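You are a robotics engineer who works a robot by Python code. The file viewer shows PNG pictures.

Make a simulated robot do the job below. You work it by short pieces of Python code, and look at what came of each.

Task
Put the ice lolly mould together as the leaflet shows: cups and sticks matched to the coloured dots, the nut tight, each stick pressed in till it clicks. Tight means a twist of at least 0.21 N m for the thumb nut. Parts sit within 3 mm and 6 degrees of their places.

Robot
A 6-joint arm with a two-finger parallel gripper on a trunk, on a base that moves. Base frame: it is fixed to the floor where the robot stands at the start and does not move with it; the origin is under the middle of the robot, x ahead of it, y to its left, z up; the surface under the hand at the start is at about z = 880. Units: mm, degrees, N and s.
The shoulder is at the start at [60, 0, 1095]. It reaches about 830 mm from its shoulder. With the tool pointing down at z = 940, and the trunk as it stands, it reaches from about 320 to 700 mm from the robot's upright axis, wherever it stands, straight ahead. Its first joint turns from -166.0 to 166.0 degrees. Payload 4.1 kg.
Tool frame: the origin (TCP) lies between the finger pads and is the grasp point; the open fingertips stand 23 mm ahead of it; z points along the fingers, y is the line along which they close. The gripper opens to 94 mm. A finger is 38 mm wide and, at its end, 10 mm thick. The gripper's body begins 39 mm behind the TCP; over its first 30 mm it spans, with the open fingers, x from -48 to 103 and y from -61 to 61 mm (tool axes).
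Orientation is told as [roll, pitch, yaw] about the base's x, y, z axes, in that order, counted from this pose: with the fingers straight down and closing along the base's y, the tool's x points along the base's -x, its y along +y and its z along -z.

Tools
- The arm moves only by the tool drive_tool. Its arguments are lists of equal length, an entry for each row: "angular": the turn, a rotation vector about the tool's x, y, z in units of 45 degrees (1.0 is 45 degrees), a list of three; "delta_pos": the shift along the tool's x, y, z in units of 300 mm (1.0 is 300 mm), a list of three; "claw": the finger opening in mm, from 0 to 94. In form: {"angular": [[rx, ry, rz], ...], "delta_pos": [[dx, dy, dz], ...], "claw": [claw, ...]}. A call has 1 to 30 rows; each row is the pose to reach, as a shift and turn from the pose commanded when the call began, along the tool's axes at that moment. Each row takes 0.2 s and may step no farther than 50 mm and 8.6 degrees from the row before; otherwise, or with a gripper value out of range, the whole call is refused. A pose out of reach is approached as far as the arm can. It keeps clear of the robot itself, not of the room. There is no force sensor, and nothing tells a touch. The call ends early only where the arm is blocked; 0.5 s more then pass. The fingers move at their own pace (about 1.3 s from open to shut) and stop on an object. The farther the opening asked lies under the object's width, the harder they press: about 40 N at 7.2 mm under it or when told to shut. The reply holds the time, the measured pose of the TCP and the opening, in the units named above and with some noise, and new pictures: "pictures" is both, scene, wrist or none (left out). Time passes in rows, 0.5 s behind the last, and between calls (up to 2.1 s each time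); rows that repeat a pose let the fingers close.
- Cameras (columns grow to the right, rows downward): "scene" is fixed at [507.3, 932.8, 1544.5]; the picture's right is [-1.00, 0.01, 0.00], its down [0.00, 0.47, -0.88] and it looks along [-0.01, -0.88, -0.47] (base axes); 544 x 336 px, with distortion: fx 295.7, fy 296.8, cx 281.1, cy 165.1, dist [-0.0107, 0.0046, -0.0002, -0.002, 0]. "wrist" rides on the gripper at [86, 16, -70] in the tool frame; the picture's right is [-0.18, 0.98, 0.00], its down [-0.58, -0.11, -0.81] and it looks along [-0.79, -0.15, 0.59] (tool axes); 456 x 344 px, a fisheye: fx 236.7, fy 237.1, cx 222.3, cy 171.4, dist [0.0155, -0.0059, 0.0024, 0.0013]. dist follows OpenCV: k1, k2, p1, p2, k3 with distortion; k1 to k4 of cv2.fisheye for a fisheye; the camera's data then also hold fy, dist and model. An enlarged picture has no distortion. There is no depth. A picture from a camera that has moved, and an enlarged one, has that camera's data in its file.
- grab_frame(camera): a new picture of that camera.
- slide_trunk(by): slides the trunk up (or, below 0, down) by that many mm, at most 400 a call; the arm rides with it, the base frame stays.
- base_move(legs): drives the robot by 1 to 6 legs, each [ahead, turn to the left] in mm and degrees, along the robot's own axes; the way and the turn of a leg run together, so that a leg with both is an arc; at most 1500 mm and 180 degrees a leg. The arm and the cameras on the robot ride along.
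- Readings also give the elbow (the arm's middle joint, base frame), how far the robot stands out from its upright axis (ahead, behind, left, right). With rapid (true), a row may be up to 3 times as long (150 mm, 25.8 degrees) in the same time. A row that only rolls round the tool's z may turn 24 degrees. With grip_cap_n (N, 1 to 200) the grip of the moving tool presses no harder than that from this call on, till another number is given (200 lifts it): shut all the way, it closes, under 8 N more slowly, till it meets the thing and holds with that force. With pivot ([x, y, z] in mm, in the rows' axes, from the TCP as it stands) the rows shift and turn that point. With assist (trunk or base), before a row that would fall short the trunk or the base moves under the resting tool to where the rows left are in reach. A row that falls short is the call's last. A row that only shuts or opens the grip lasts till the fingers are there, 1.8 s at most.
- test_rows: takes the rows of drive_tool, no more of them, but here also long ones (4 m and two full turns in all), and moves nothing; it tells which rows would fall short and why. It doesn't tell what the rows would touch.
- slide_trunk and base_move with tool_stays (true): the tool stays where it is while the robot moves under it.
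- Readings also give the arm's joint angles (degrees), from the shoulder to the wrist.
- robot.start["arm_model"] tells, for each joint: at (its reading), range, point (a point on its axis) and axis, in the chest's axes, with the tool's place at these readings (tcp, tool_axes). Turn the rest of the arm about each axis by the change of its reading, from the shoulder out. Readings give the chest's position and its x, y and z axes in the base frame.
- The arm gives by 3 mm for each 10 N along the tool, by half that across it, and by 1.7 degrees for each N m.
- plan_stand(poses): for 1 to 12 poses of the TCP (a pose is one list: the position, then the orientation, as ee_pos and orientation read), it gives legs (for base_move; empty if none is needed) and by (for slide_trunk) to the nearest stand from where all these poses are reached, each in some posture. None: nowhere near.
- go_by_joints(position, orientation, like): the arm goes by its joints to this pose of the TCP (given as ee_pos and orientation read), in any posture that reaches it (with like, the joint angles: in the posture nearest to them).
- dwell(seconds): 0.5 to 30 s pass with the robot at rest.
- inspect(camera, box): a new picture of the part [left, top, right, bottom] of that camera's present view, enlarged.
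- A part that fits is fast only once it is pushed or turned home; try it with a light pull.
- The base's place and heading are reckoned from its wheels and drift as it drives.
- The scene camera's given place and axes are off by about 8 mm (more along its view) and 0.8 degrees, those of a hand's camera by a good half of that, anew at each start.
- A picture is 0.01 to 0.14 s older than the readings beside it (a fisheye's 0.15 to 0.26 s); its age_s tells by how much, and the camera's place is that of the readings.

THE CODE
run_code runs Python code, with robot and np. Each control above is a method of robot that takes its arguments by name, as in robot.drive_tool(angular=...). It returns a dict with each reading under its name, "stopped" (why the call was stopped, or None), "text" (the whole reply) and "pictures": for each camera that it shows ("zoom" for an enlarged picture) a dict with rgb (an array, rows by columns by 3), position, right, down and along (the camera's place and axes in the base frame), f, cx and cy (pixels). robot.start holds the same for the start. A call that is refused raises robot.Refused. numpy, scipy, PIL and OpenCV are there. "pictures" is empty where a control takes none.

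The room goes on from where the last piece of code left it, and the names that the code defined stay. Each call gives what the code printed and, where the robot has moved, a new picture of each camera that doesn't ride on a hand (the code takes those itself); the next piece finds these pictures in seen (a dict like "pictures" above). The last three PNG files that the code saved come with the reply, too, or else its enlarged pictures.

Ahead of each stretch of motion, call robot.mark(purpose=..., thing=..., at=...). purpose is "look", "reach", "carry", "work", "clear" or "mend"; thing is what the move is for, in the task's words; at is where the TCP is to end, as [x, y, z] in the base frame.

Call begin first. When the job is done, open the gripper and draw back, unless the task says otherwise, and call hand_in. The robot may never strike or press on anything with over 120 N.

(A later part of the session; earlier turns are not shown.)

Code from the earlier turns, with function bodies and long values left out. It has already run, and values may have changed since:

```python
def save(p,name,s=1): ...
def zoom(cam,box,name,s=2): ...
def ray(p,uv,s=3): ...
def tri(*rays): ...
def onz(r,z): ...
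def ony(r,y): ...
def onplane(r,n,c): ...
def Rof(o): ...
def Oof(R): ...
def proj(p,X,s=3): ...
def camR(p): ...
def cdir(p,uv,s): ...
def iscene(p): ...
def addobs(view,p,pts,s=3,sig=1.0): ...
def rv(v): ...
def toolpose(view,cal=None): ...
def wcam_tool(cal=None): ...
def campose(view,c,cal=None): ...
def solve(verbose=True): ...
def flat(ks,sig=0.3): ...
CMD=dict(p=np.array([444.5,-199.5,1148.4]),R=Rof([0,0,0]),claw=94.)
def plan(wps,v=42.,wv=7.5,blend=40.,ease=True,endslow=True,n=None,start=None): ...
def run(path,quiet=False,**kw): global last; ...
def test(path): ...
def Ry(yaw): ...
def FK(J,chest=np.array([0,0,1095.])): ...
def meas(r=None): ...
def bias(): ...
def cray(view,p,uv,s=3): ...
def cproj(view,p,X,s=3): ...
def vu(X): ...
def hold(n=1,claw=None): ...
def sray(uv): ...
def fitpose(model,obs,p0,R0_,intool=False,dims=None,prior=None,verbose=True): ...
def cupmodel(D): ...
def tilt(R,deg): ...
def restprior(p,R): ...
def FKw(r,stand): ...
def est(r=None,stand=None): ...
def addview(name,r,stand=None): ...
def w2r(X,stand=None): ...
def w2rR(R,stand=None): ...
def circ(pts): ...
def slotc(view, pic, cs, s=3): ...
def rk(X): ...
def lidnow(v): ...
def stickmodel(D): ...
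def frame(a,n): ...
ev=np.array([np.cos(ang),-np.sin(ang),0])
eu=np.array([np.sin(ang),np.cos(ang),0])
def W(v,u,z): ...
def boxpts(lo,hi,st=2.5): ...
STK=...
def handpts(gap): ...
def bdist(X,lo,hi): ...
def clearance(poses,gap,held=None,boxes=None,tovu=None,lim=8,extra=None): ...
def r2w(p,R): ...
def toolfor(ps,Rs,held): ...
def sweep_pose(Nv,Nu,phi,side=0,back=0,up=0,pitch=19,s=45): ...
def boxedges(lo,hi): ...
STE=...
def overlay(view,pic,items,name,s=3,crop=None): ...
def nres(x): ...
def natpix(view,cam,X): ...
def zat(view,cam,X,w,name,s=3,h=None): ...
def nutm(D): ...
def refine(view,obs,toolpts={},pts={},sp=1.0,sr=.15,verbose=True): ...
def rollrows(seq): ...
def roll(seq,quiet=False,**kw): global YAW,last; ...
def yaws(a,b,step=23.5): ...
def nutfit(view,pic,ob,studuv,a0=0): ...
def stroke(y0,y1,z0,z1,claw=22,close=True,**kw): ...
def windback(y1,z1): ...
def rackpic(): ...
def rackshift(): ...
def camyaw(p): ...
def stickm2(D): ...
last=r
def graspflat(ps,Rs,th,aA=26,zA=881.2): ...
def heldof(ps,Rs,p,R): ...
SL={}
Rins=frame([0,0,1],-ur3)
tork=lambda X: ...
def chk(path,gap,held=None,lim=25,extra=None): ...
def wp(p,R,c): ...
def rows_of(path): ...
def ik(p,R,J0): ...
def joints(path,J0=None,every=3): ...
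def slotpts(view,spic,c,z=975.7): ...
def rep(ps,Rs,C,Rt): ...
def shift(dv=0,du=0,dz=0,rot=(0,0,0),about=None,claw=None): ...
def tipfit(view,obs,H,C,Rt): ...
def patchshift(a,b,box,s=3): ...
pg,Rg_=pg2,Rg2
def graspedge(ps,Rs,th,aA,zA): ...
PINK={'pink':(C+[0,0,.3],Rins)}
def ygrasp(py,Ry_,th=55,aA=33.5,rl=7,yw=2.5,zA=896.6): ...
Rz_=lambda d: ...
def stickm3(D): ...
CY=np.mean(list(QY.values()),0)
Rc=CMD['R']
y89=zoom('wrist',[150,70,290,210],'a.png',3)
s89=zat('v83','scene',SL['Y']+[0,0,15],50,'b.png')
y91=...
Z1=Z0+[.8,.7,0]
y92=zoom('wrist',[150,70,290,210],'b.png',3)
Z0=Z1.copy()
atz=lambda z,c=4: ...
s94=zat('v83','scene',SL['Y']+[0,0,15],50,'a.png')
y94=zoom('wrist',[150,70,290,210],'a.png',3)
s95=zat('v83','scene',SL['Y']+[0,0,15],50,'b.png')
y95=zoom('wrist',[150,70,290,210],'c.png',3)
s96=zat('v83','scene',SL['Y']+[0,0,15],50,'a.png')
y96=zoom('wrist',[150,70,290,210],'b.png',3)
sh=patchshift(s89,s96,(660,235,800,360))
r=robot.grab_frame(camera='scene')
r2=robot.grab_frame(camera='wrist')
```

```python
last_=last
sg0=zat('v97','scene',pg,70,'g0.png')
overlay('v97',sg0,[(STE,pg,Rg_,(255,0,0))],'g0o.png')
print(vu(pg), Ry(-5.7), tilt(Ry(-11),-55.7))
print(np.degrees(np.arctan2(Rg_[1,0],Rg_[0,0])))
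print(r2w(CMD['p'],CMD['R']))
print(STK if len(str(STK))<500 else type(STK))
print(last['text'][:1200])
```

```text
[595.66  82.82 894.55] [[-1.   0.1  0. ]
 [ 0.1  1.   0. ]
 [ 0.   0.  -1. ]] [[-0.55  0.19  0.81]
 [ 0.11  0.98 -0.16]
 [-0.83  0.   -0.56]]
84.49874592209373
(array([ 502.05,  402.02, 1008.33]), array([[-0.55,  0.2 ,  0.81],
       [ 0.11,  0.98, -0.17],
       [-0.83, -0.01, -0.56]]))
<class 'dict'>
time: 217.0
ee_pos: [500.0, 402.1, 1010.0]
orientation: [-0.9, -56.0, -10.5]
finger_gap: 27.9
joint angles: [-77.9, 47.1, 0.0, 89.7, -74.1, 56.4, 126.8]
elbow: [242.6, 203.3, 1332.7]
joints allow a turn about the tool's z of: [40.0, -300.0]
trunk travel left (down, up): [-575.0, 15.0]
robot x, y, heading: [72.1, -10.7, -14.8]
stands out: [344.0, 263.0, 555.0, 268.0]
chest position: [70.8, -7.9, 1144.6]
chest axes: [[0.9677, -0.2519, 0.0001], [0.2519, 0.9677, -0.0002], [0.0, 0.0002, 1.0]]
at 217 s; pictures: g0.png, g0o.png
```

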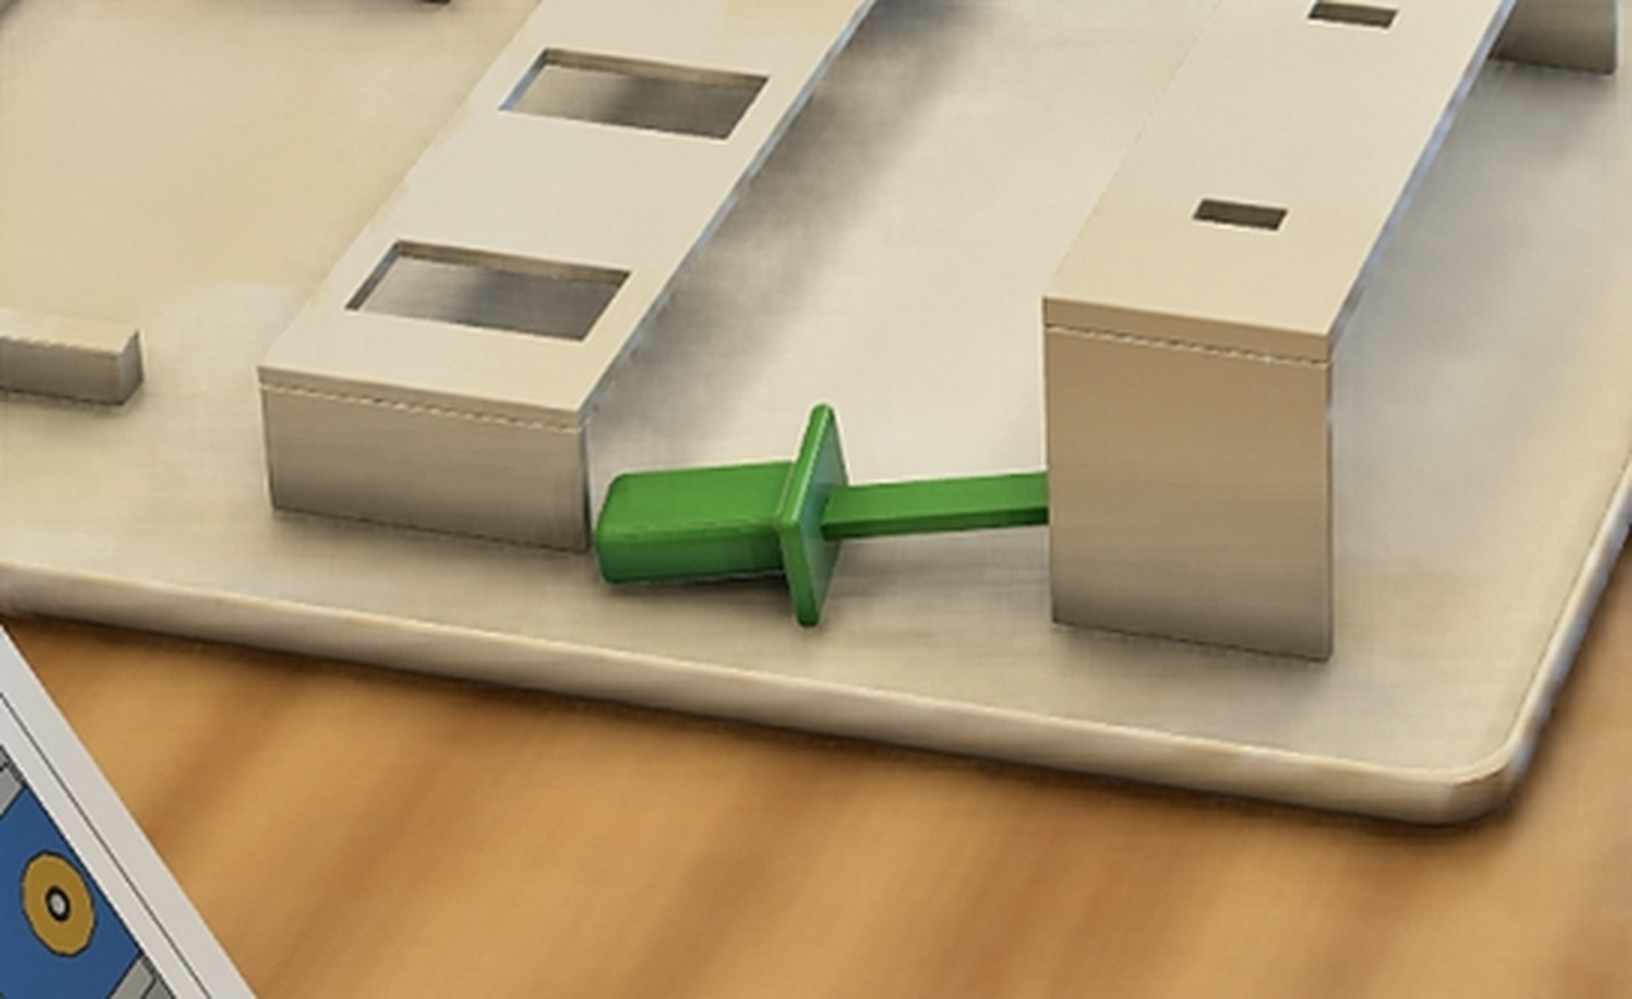

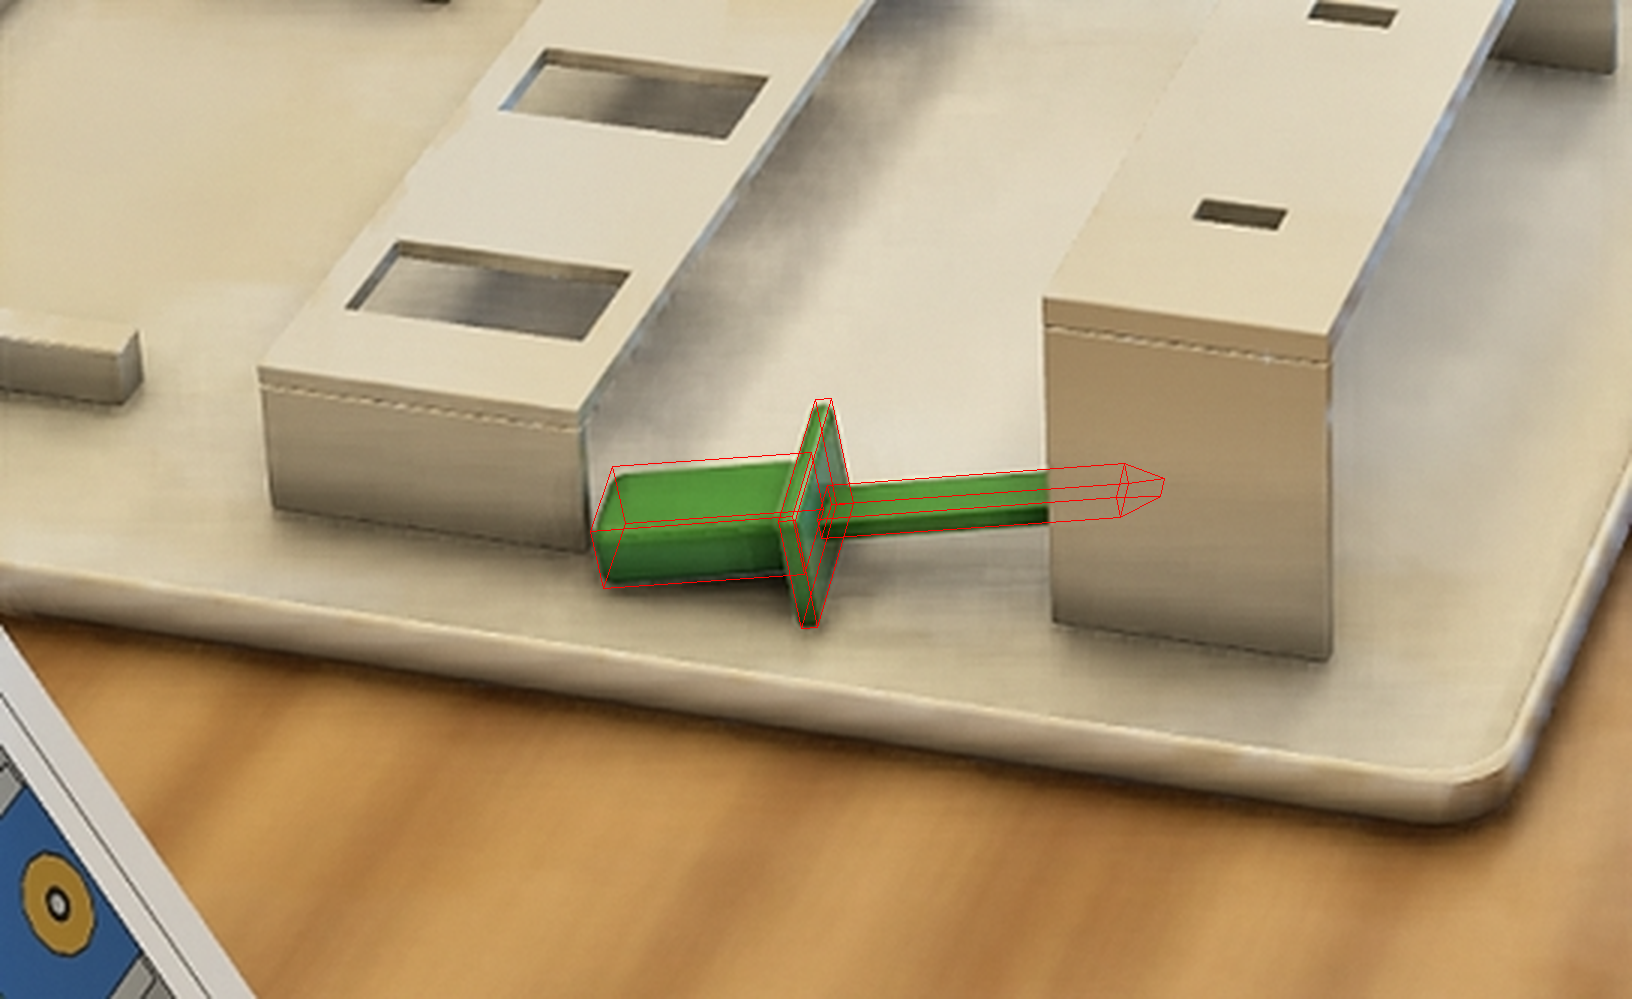

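```python
STICKS={'pink':PINK['pink'],'yellow':(CY+[0,0,.3],Rins)}
ah=Rg_[:,2].copy(); ah[2]=0; ah/=np.linalg.norm(ah)
gpF=pg+4.5*ah; gpF[2]=915.0; gRF=Ry(-5.6)
p_,R_=r2w(CMD['p'],CMD['R'])
wps=[wp(p_-22*R_[:,2]+[0,0,32],R_,28),
     wp(np.array([490,330,1075.]),tilt(Ry(-9),-42),34),
     wp(gpF+[-12,40,115],tilt(gRF,-3),56),
     wp(gpF+[0,0,32],gRF,56)]
pathA=plan(wps,v=42,blend=30)
print(len(pathA)); 
for q in pathA: print(np.round(q[0],0),np.round(Oof(q[1]),0),round(q[2]))
chk(pathA,28,extra=STICKS)
chk(pathA[8:],56,extra=STICKS)
joints(pathA)
print(test(pathA))
Hf=heldof(pg,Rg_,gpF,gRF)
print('grasp',clearance([(gpF,gRF)],56,lim=15))
# way out and lay-down
layp=W(537,219,891.2); 
Rlay=Rz_(78.2-(-5.6))@Rg_
lp,lR=toolfor(layp,Rlay,Hf); print(lp,Oof(lR),vu(lp))
wps2=[wp(gpF+[0,0,26]+3*eu,gRF,34),
      wp(gpF+[0,0,32]+18*eu+6*ev,Ry(18),34),
      wp(gpF+[0,0,36]+55*eu+3*ev,Ry(55),34),
      wp(lp+[0,0,36]-14*eu+10*ev,Ry(76),34),
      wp(lp+[0,0,6],lR,34)]
st_=dict(p=w2r(gpF),R=w2rR(gRF),claw=34)
try:
    pathB=plan(wps2,v=30,wv=7.5,blend=15,start=st_)
except Exception as e:
    print(e); pathB=plan(wps2,v=30,wv=7.5,blend=15,start=(w2r(gpF),w2rR(gRF),34))
print(len(pathB))
for q in pathB:
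    print(np.round(vu(r2w(q[0],q[1])[0]),0),np.round(Oof(q[1]),0),clearance([r2w(q[0],q[1])],40,held=Hf,lim=12))
```

```text
17
[ 492.  405. 1027.] [ -1. -56. -11.] 28
[ 483.  399. 1052.] [ -1. -55. -11.] 28
[ 485.  364. 1065.] [ -0. -48. -10.] 31
[ 490.  326. 1072.] [ -0. -42.  -9.] 34
[ 499.  288. 1070.] [ -0. -38.  -8.] 37
[ 509.  251. 1065.] [ -0. -34.  -8.] 39
[ 519.  213. 1061.] [ -0. -30.  -8.] 41
[ 530.  175. 1056.] [ -0. -26.  -7.] 43
[ 540.  137. 1052.] [ -0. -22.  -7.] 45
[ 550.   99. 1047.] [ -0. -18.  -7.] 48
[ 560.   61. 1042.] [ -0. -14.  -6.] 50
[ 570.   24. 1038.] [ -0. -10.  -6.] 52
[ 580.  -14. 1033.] [-0. -6. -6.] 54
[ 589.  -44. 1017.] [-0. -3. -5.] 56
[594. -63. 984.] [ 0. -1. -5.] 56
[598. -75. 959.] [ 0. -0. -5.] 56
[600. -80. 947.] [ 0.  0. -5.] 56
 rack {('finger', 'lid'): (21.8, 0), ('finger', 'pink'): (23.6, 0), ('finger', 'yellow'): (9.0, 0)}
 tray {('finger', 'talltop'): (24.1, 14), ('finger', 'tallleg+'): (24.2, 15), ('finger', 'lowtop'): (17.6, 16)}
 rack {}
 tray {('finger', 'lowtop'): (15.7, 8)}
[[-79.  41.  93. -70.  58. 123.   0.   5.]
 [-66.  23. 111. -56.  39. 102.   0.   6.]
 [-47.  17. 119. -36.  29.  69.   0.  14.]
 [-28.  19. 116.  -9.  32.  26.   0.  13.]
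 [-12.  29. 104.  -0.  44.   3.   0.   5.]
 [ -8.  41.  99.  -0.  40.  -1.   0.   2.]]
max step 15.2 max err 0.0
every row is in reach
grasp {('finger', 'lowtop'): (10.7, 0), ('finger', 'floor'): (8.6, 0), ('finger', 'rim+u'): (4.1, 0), ('finger', 'table'): (12.0, 0)}
[577.14  69.92 911.65] [ 0.   0.  78.2] [536.69 223.49 911.65]
15
[600.  85. 930.] [ 0.  0. -5.] {('blade', 'tallleg+'): (5.5, 0), ('handle', 'lowtop'): (0.6, 0), ('handle', 'lowleg+'): (1.9, 0)}
[601.  89. 942.] [ 0.  0. -2.] {('finger', 'lowtop'): (12.0, 0), ('blade', 'tallleg+'): (5.0, 0), ('handle', 'lowtop'): (0.9, 0), ('handle', 'lowleg+'): (1.4, 0)}
[603.  93. 944.] [0. 0. 5.] {('finger', 'lowtop'): (9.4, 0), ('blade', 'tallleg+'): (7.2, 0), ('handle', 'lowtop'): (3.7, 0), ('handle', 'lowleg+'): (4.4, 0)}
[605.  98. 946.] [ 0.  0. 13.] {('finger', 'lowtop'): (9.4, 0), ('blade', 'talltop'): (10.6, 0), ('blade', 'tallleg+'): (10.1, 0), ('handle', 'lowtop'): (10.9, 0), ('handle', 'lowleg+'): (11.9, 0)}
[606. 104. 947.] [ 0.  0. 20.] {('finger', 'lowtop'): (10.9, 0), ('blade', 'talltop'): (9.6, 0)}
[605. 111. 948.] [ 0.  0. 27.] {('blade', 'talltop'): (9.4, 0)}
[605. 118. 949.] [ 0.  0. 35.] {('blade', 'talltop'): (11.7, 0)}
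[604. 125. 950.] [ 0.  0. 42.] {}
[604. 133. 950.] [ 0.  0. 49.] {}
[598. 144. 951.] [ 0.  0. 57.] {}
[581. 166. 950.] [ 0.  0. 63.] {}
[563. 189. 949.] [ 0.  0. 70.] {}
[546. 210. 943.] [ 0.  0. 76.] {}
[540. 219. 927.] [ 0.  0. 78.] {}
[537. 223. 918.] [ 0.  0. 78.] {('flange', 'table'): (5.9, 0), ('handle', 'table'): (5.9, 0)}
at 217 s; pictures: scene
```

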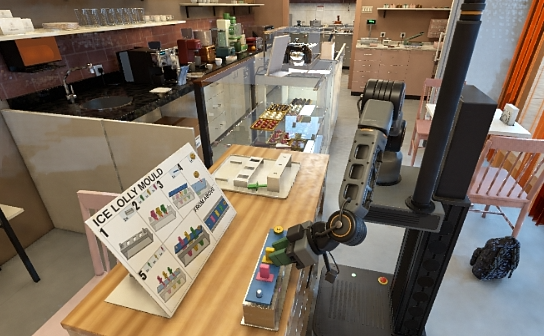

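```python
pathA=[(q[0],q[1],min(q[2],54)) for q in pathA]
robot.mark(purpose='clear',thing='yellow stick',at=[float(x) for x in pathA[1][0]])
robot.mark(purpose='reach',thing='green stick',at=[float(x) for x in w2r(gpF)])
run(pathA+[pathA[-1]]*2,pictures='wrist')
addview('v100',last)
save(last['pictures']['wrist'],'w100.png',2)
y100=zat('v100','wrist',pg,150,'y100.png')
s100=zat('v100','scene',pg+[0,0,15],90,'s100.png')
overlay('v100',y100,[(STE,pg,Rg_,(255,0,0))],'y100o.png')
```

```text
t 220.9 pos [600.0, -82.8, 947.5] ori [0.0, 0.0, -5.2] gap 53.8 err [ 0.45 -2.35  0.5 ] [-0.   -0.    0.17] J [-7.4, 40.6, 0.0, 99.2, 0.0, 40.3, -2.0] stopped None
at 221 s; pictures: scene, y100.png, s100.png, y100o.png
```

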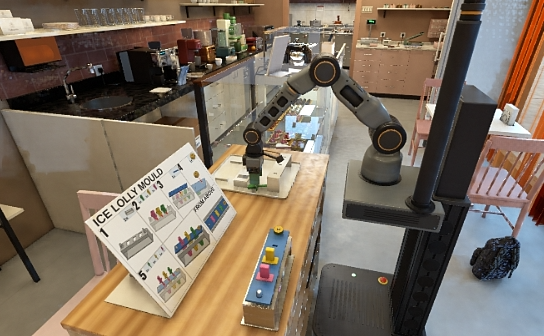

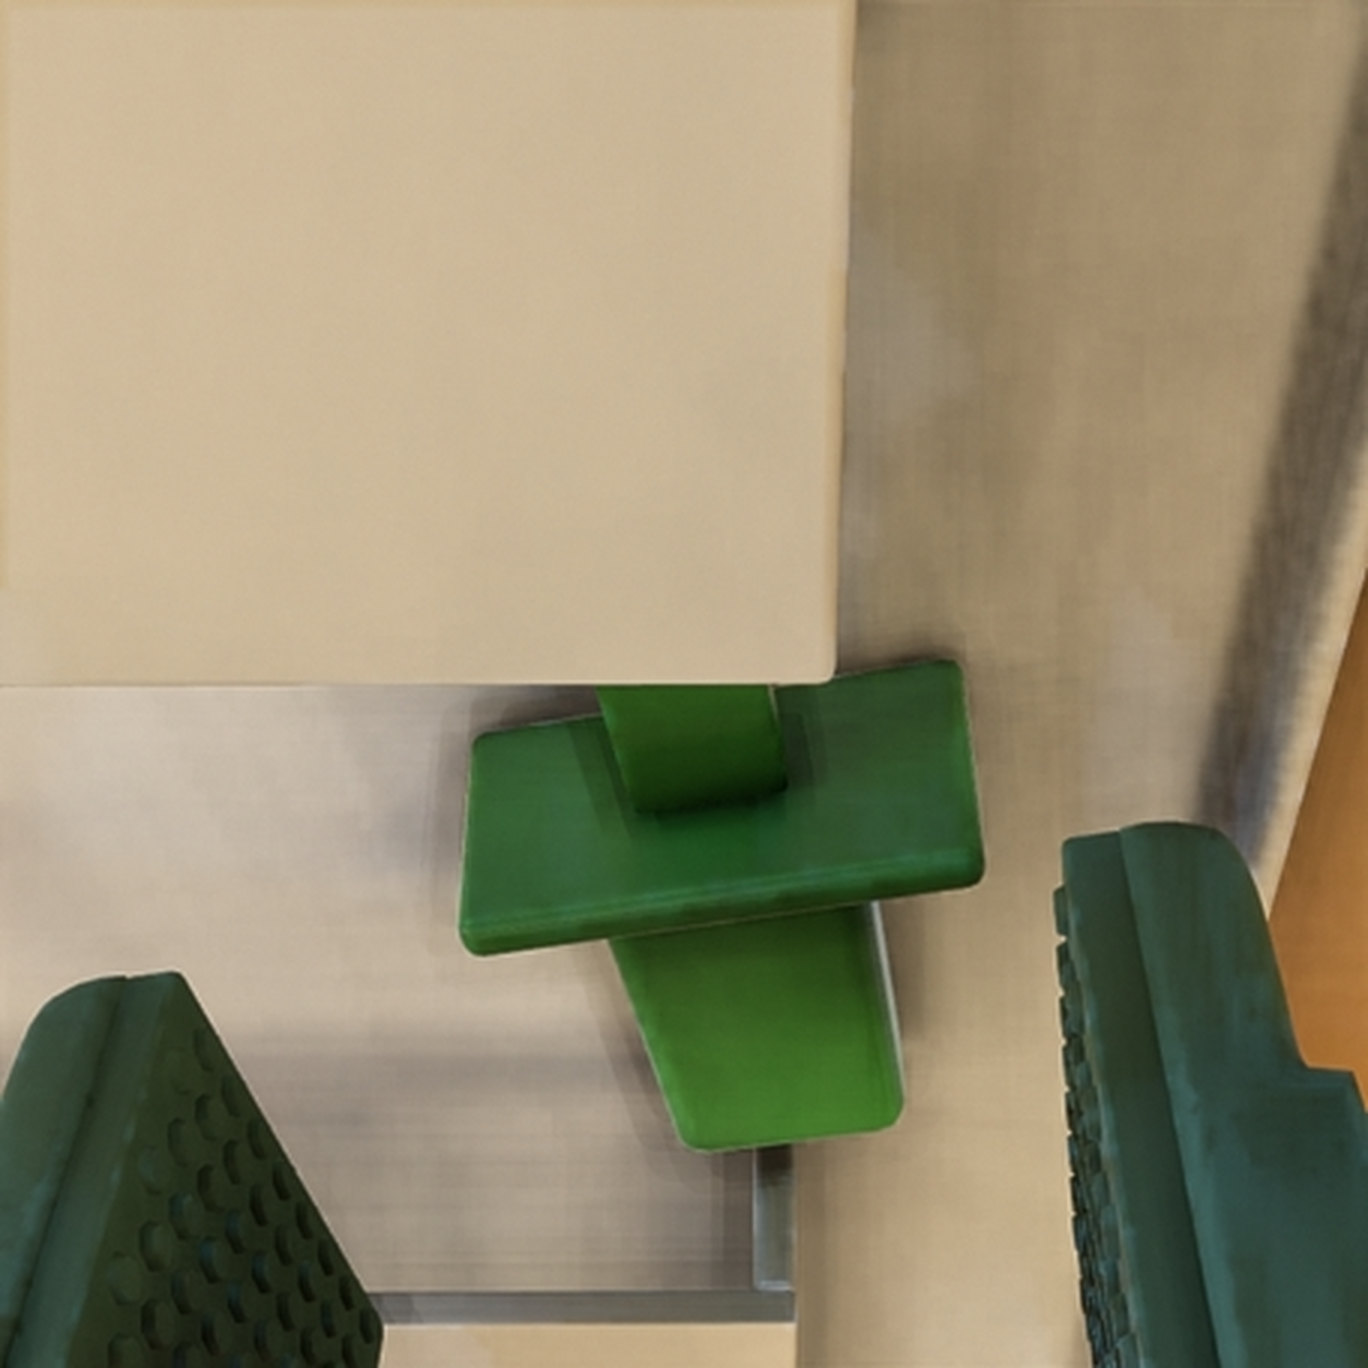

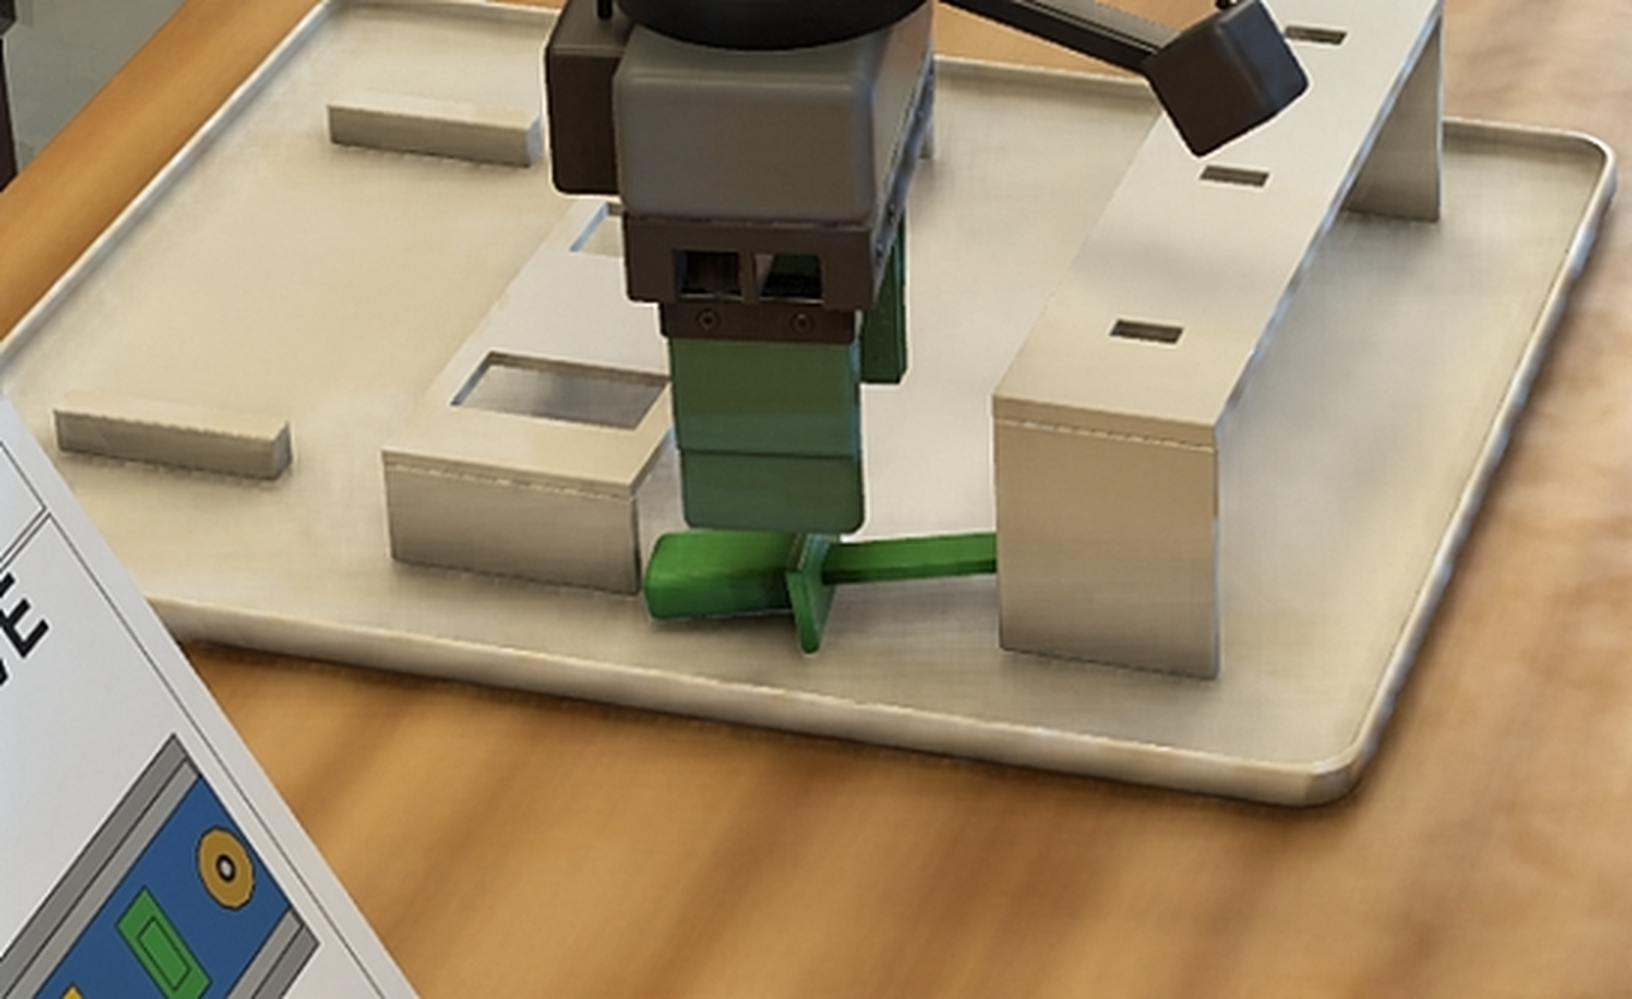

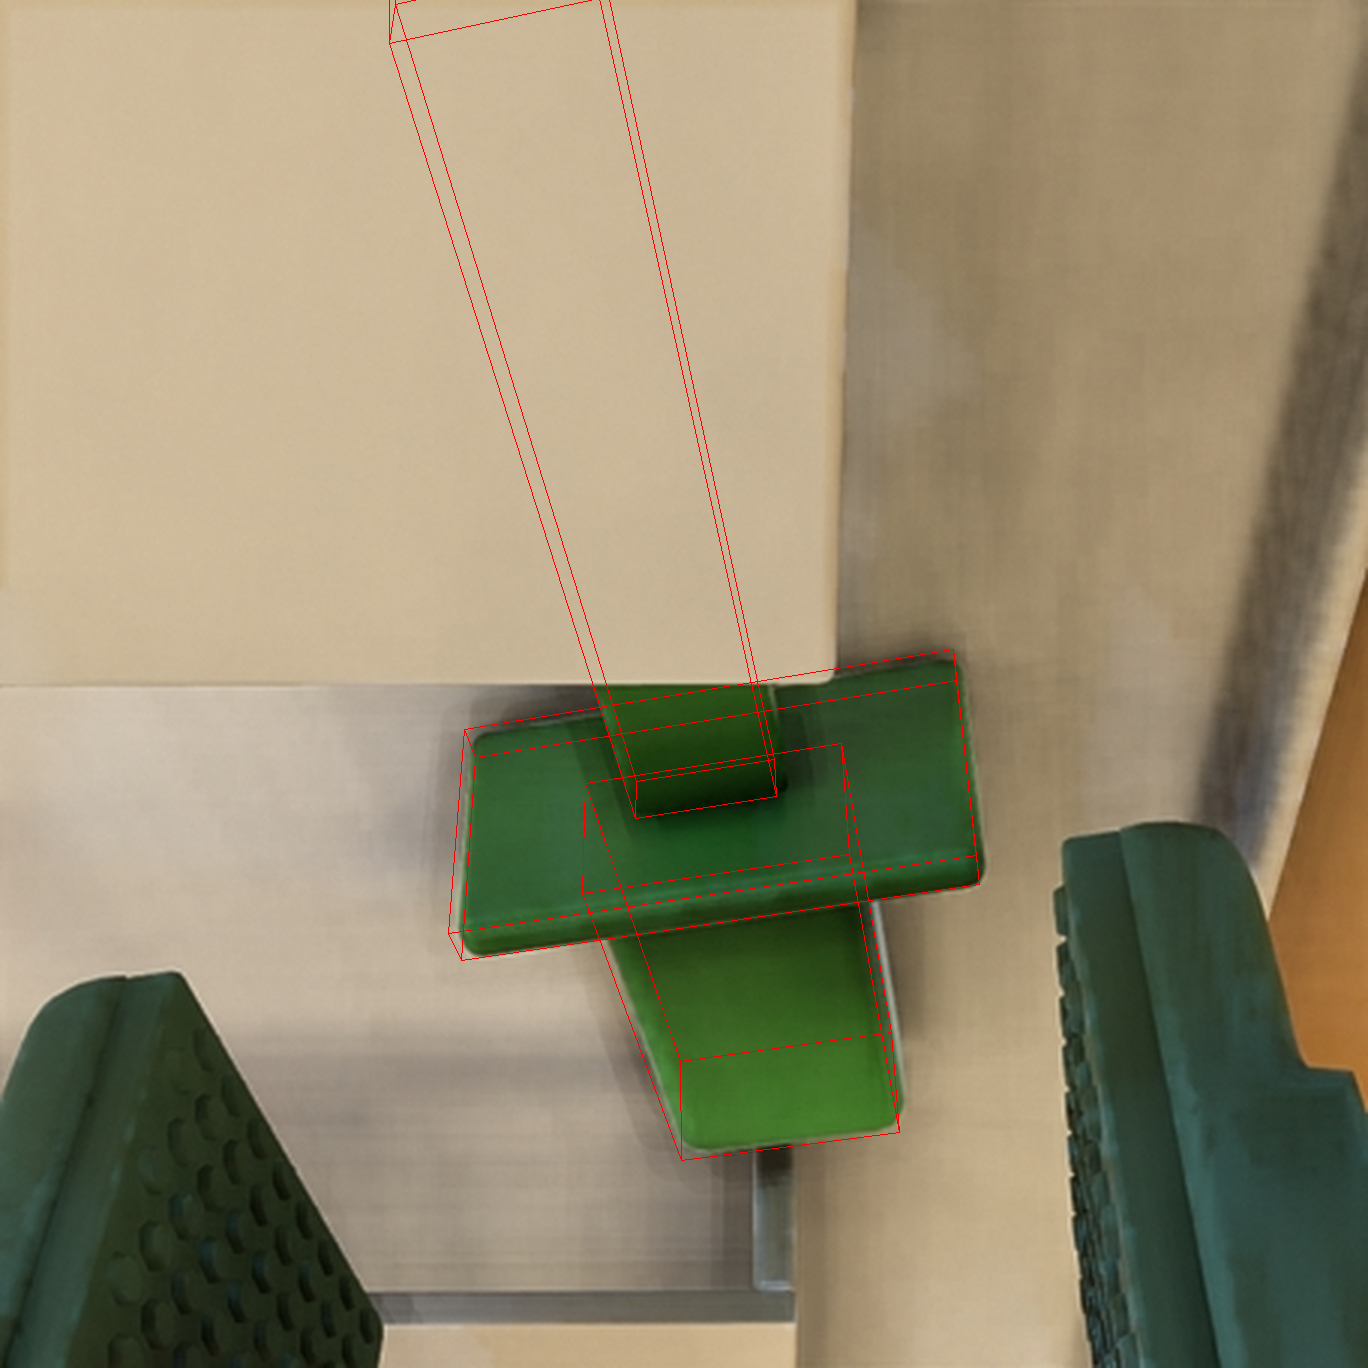

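```python
tp,tR=toolpose('v100')
print(tp,Oof(tR), 'target',gpF,'cmd(world)',r2w(CMD['p'],CMD['R'])[0])
print('flange in tool',tR.T@(pg+0.5*Rg_[:,0]-tp))
d_=gpF+0.5*Rg_[:,0]-tp; print('needed move',d_)
print(clearance([(gpF,gRF)],54,lim=15))
```

```text
[600.41 -84.57 947.61] [ 0.    0.06 -5.4 ] target [600.33 -81.88 915.  ] cmd(world) [600.33 -81.88 947.  ]
flange in tool [ 4.77  3.17 53.07]
needed move [ -0.03   3.19 -32.62]
{('finger', 'lowtop'): (10.9, 0), ('finger', 'floor'): (8.6, 0), ('finger', 'rim+u'): (5.1, 0), ('finger', 'table'): (12.0, 0)}
at 221 s; pictures: none, as the robot has not moved
```

```python
t_=r2w(CMD['p'],CMD['R'])[0]+np.array([0,2.2,-32.0])
path=plan([wp(t_,gRF,53)],v=14)
print(len(path))
run(path+[path[-1]],pictures='wrist')
addview('v101',last)
tp,tR=toolpose('v101'); print(tp, 'flange in tool',tR.T@(pg+0.5*Rg_[:,0]-tp))
y101=zat('v101','wrist',pg,200,'y101.png',s=2)
s101=zat('v101','scene',pg+[0,0,15],90,'s101.png')
overlay('v101',y101,[(STE,pg,Rg_,(255,0,0))],'y101o.png')
```

```text
4
t 222.0 pos [601.1, -77.7, 915.1] ori [0.0, 0.0, -5.2] gap 53.8 err [1.56 0.55 0.1 ] [0.   0.   0.17] J [-8.0, 44.8, 0.0, 98.5, 0.0, 36.8, -1.4] stopped None
[601.39 -79.59 915.46] flange in tool [ 5.31 -1.88 20.92]
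at 222 s; pictures: scene, y101.png, s101.png, y101o.png
```

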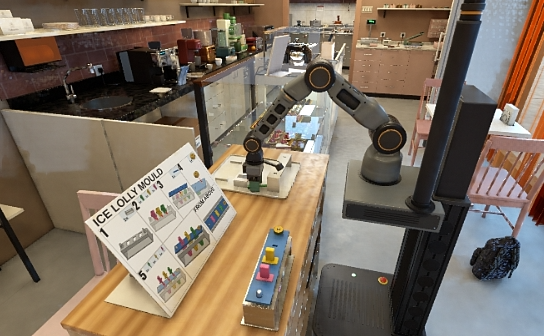

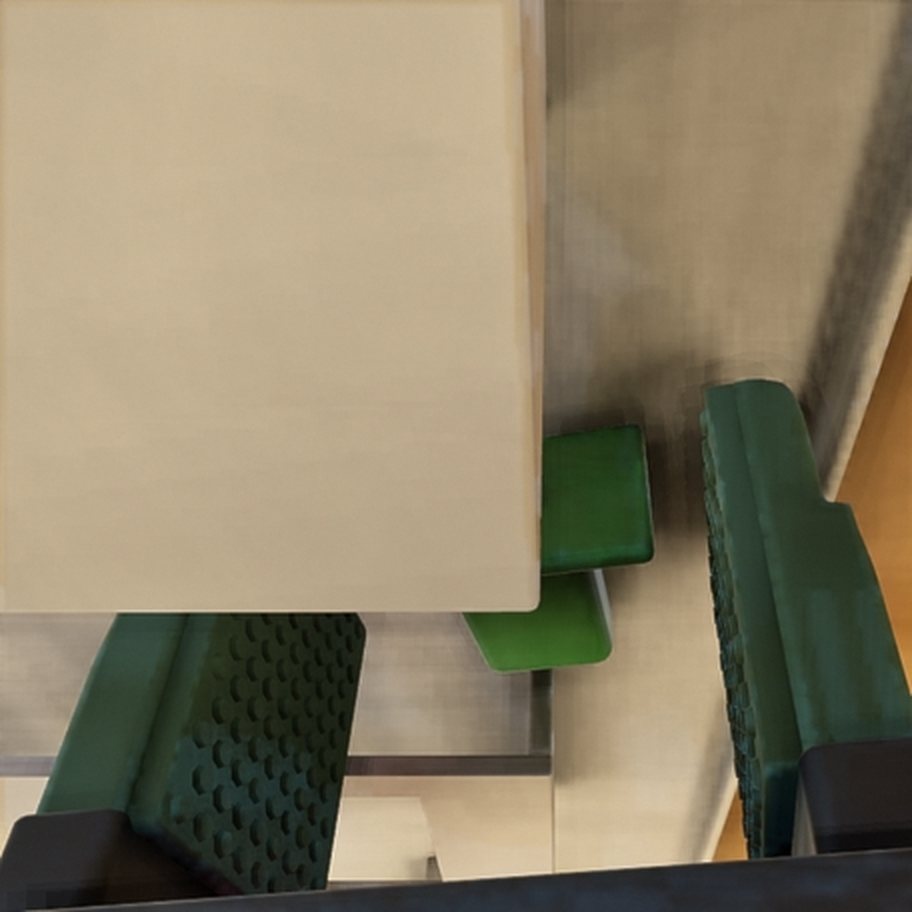

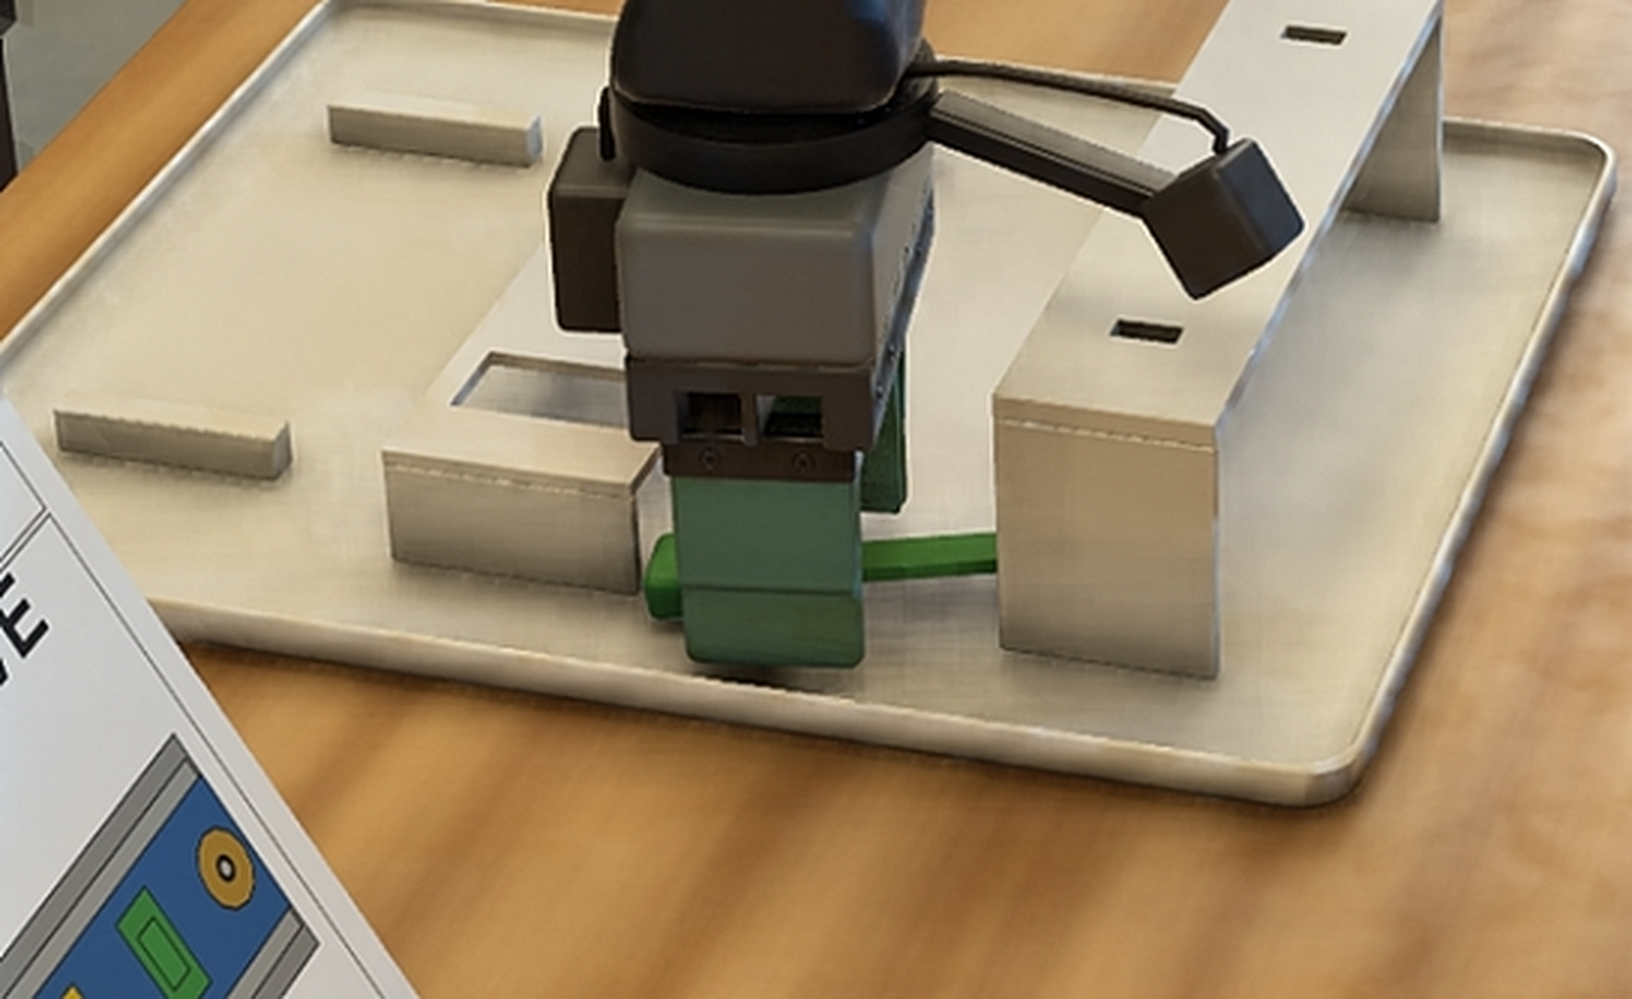

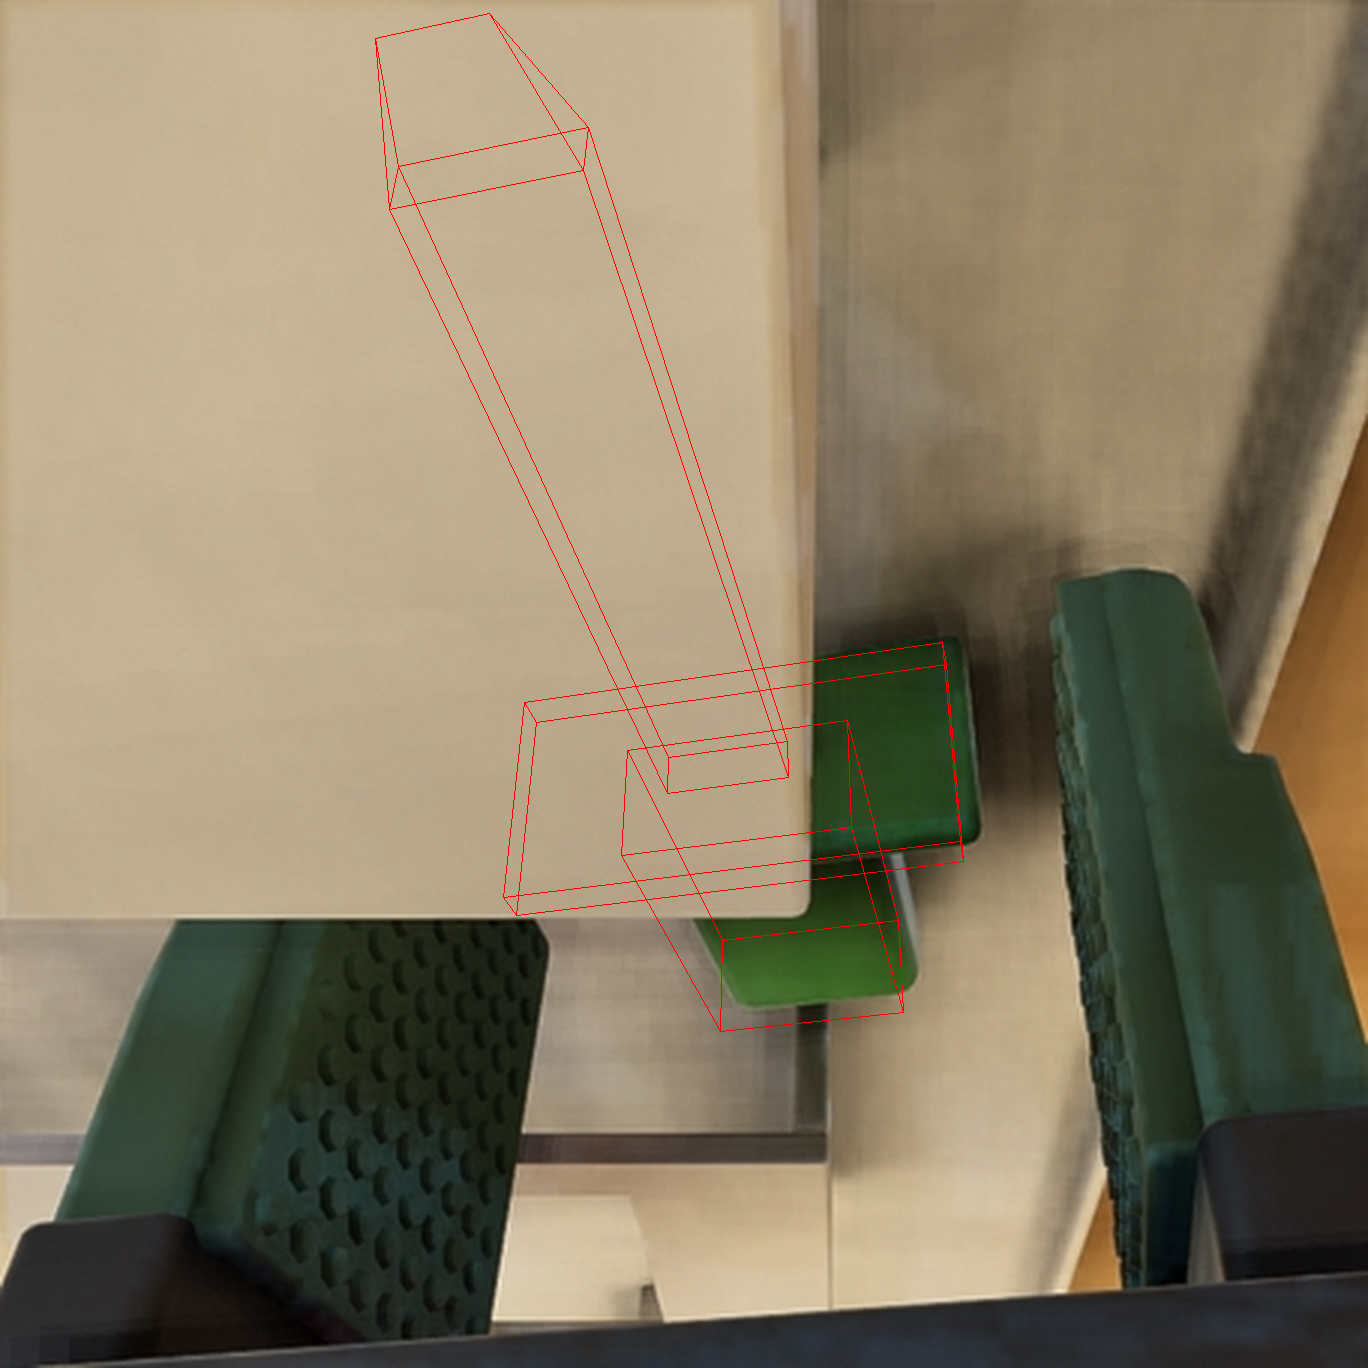

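```python
run(hold(1,claw=33),pictures='wrist',grip_cap_n=25)
addview('v102',last)
y102=zat('v102','wrist',pg,200,'y102.png',s=2)
s102=zat('v102','scene',pg+[0,0,15],90,'s102.png')
print(patchshift(s101,s102,(1000,400,1220,670)))
```

```text
t 223.3 pos [601.2, -78.1, 915.3] ori [-0.1, 0.0, -5.2] gap 38.7 err [1.66 0.15 0.3 ] [-0.1   0.01  0.17] J [-7.9, 44.8, 0.0, 98.4, -0.1, 36.9, -1.3] stopped None
(0.0, 0.0, 1.0)
at 223 s; pictures: scene, y102.png, s102.png
```

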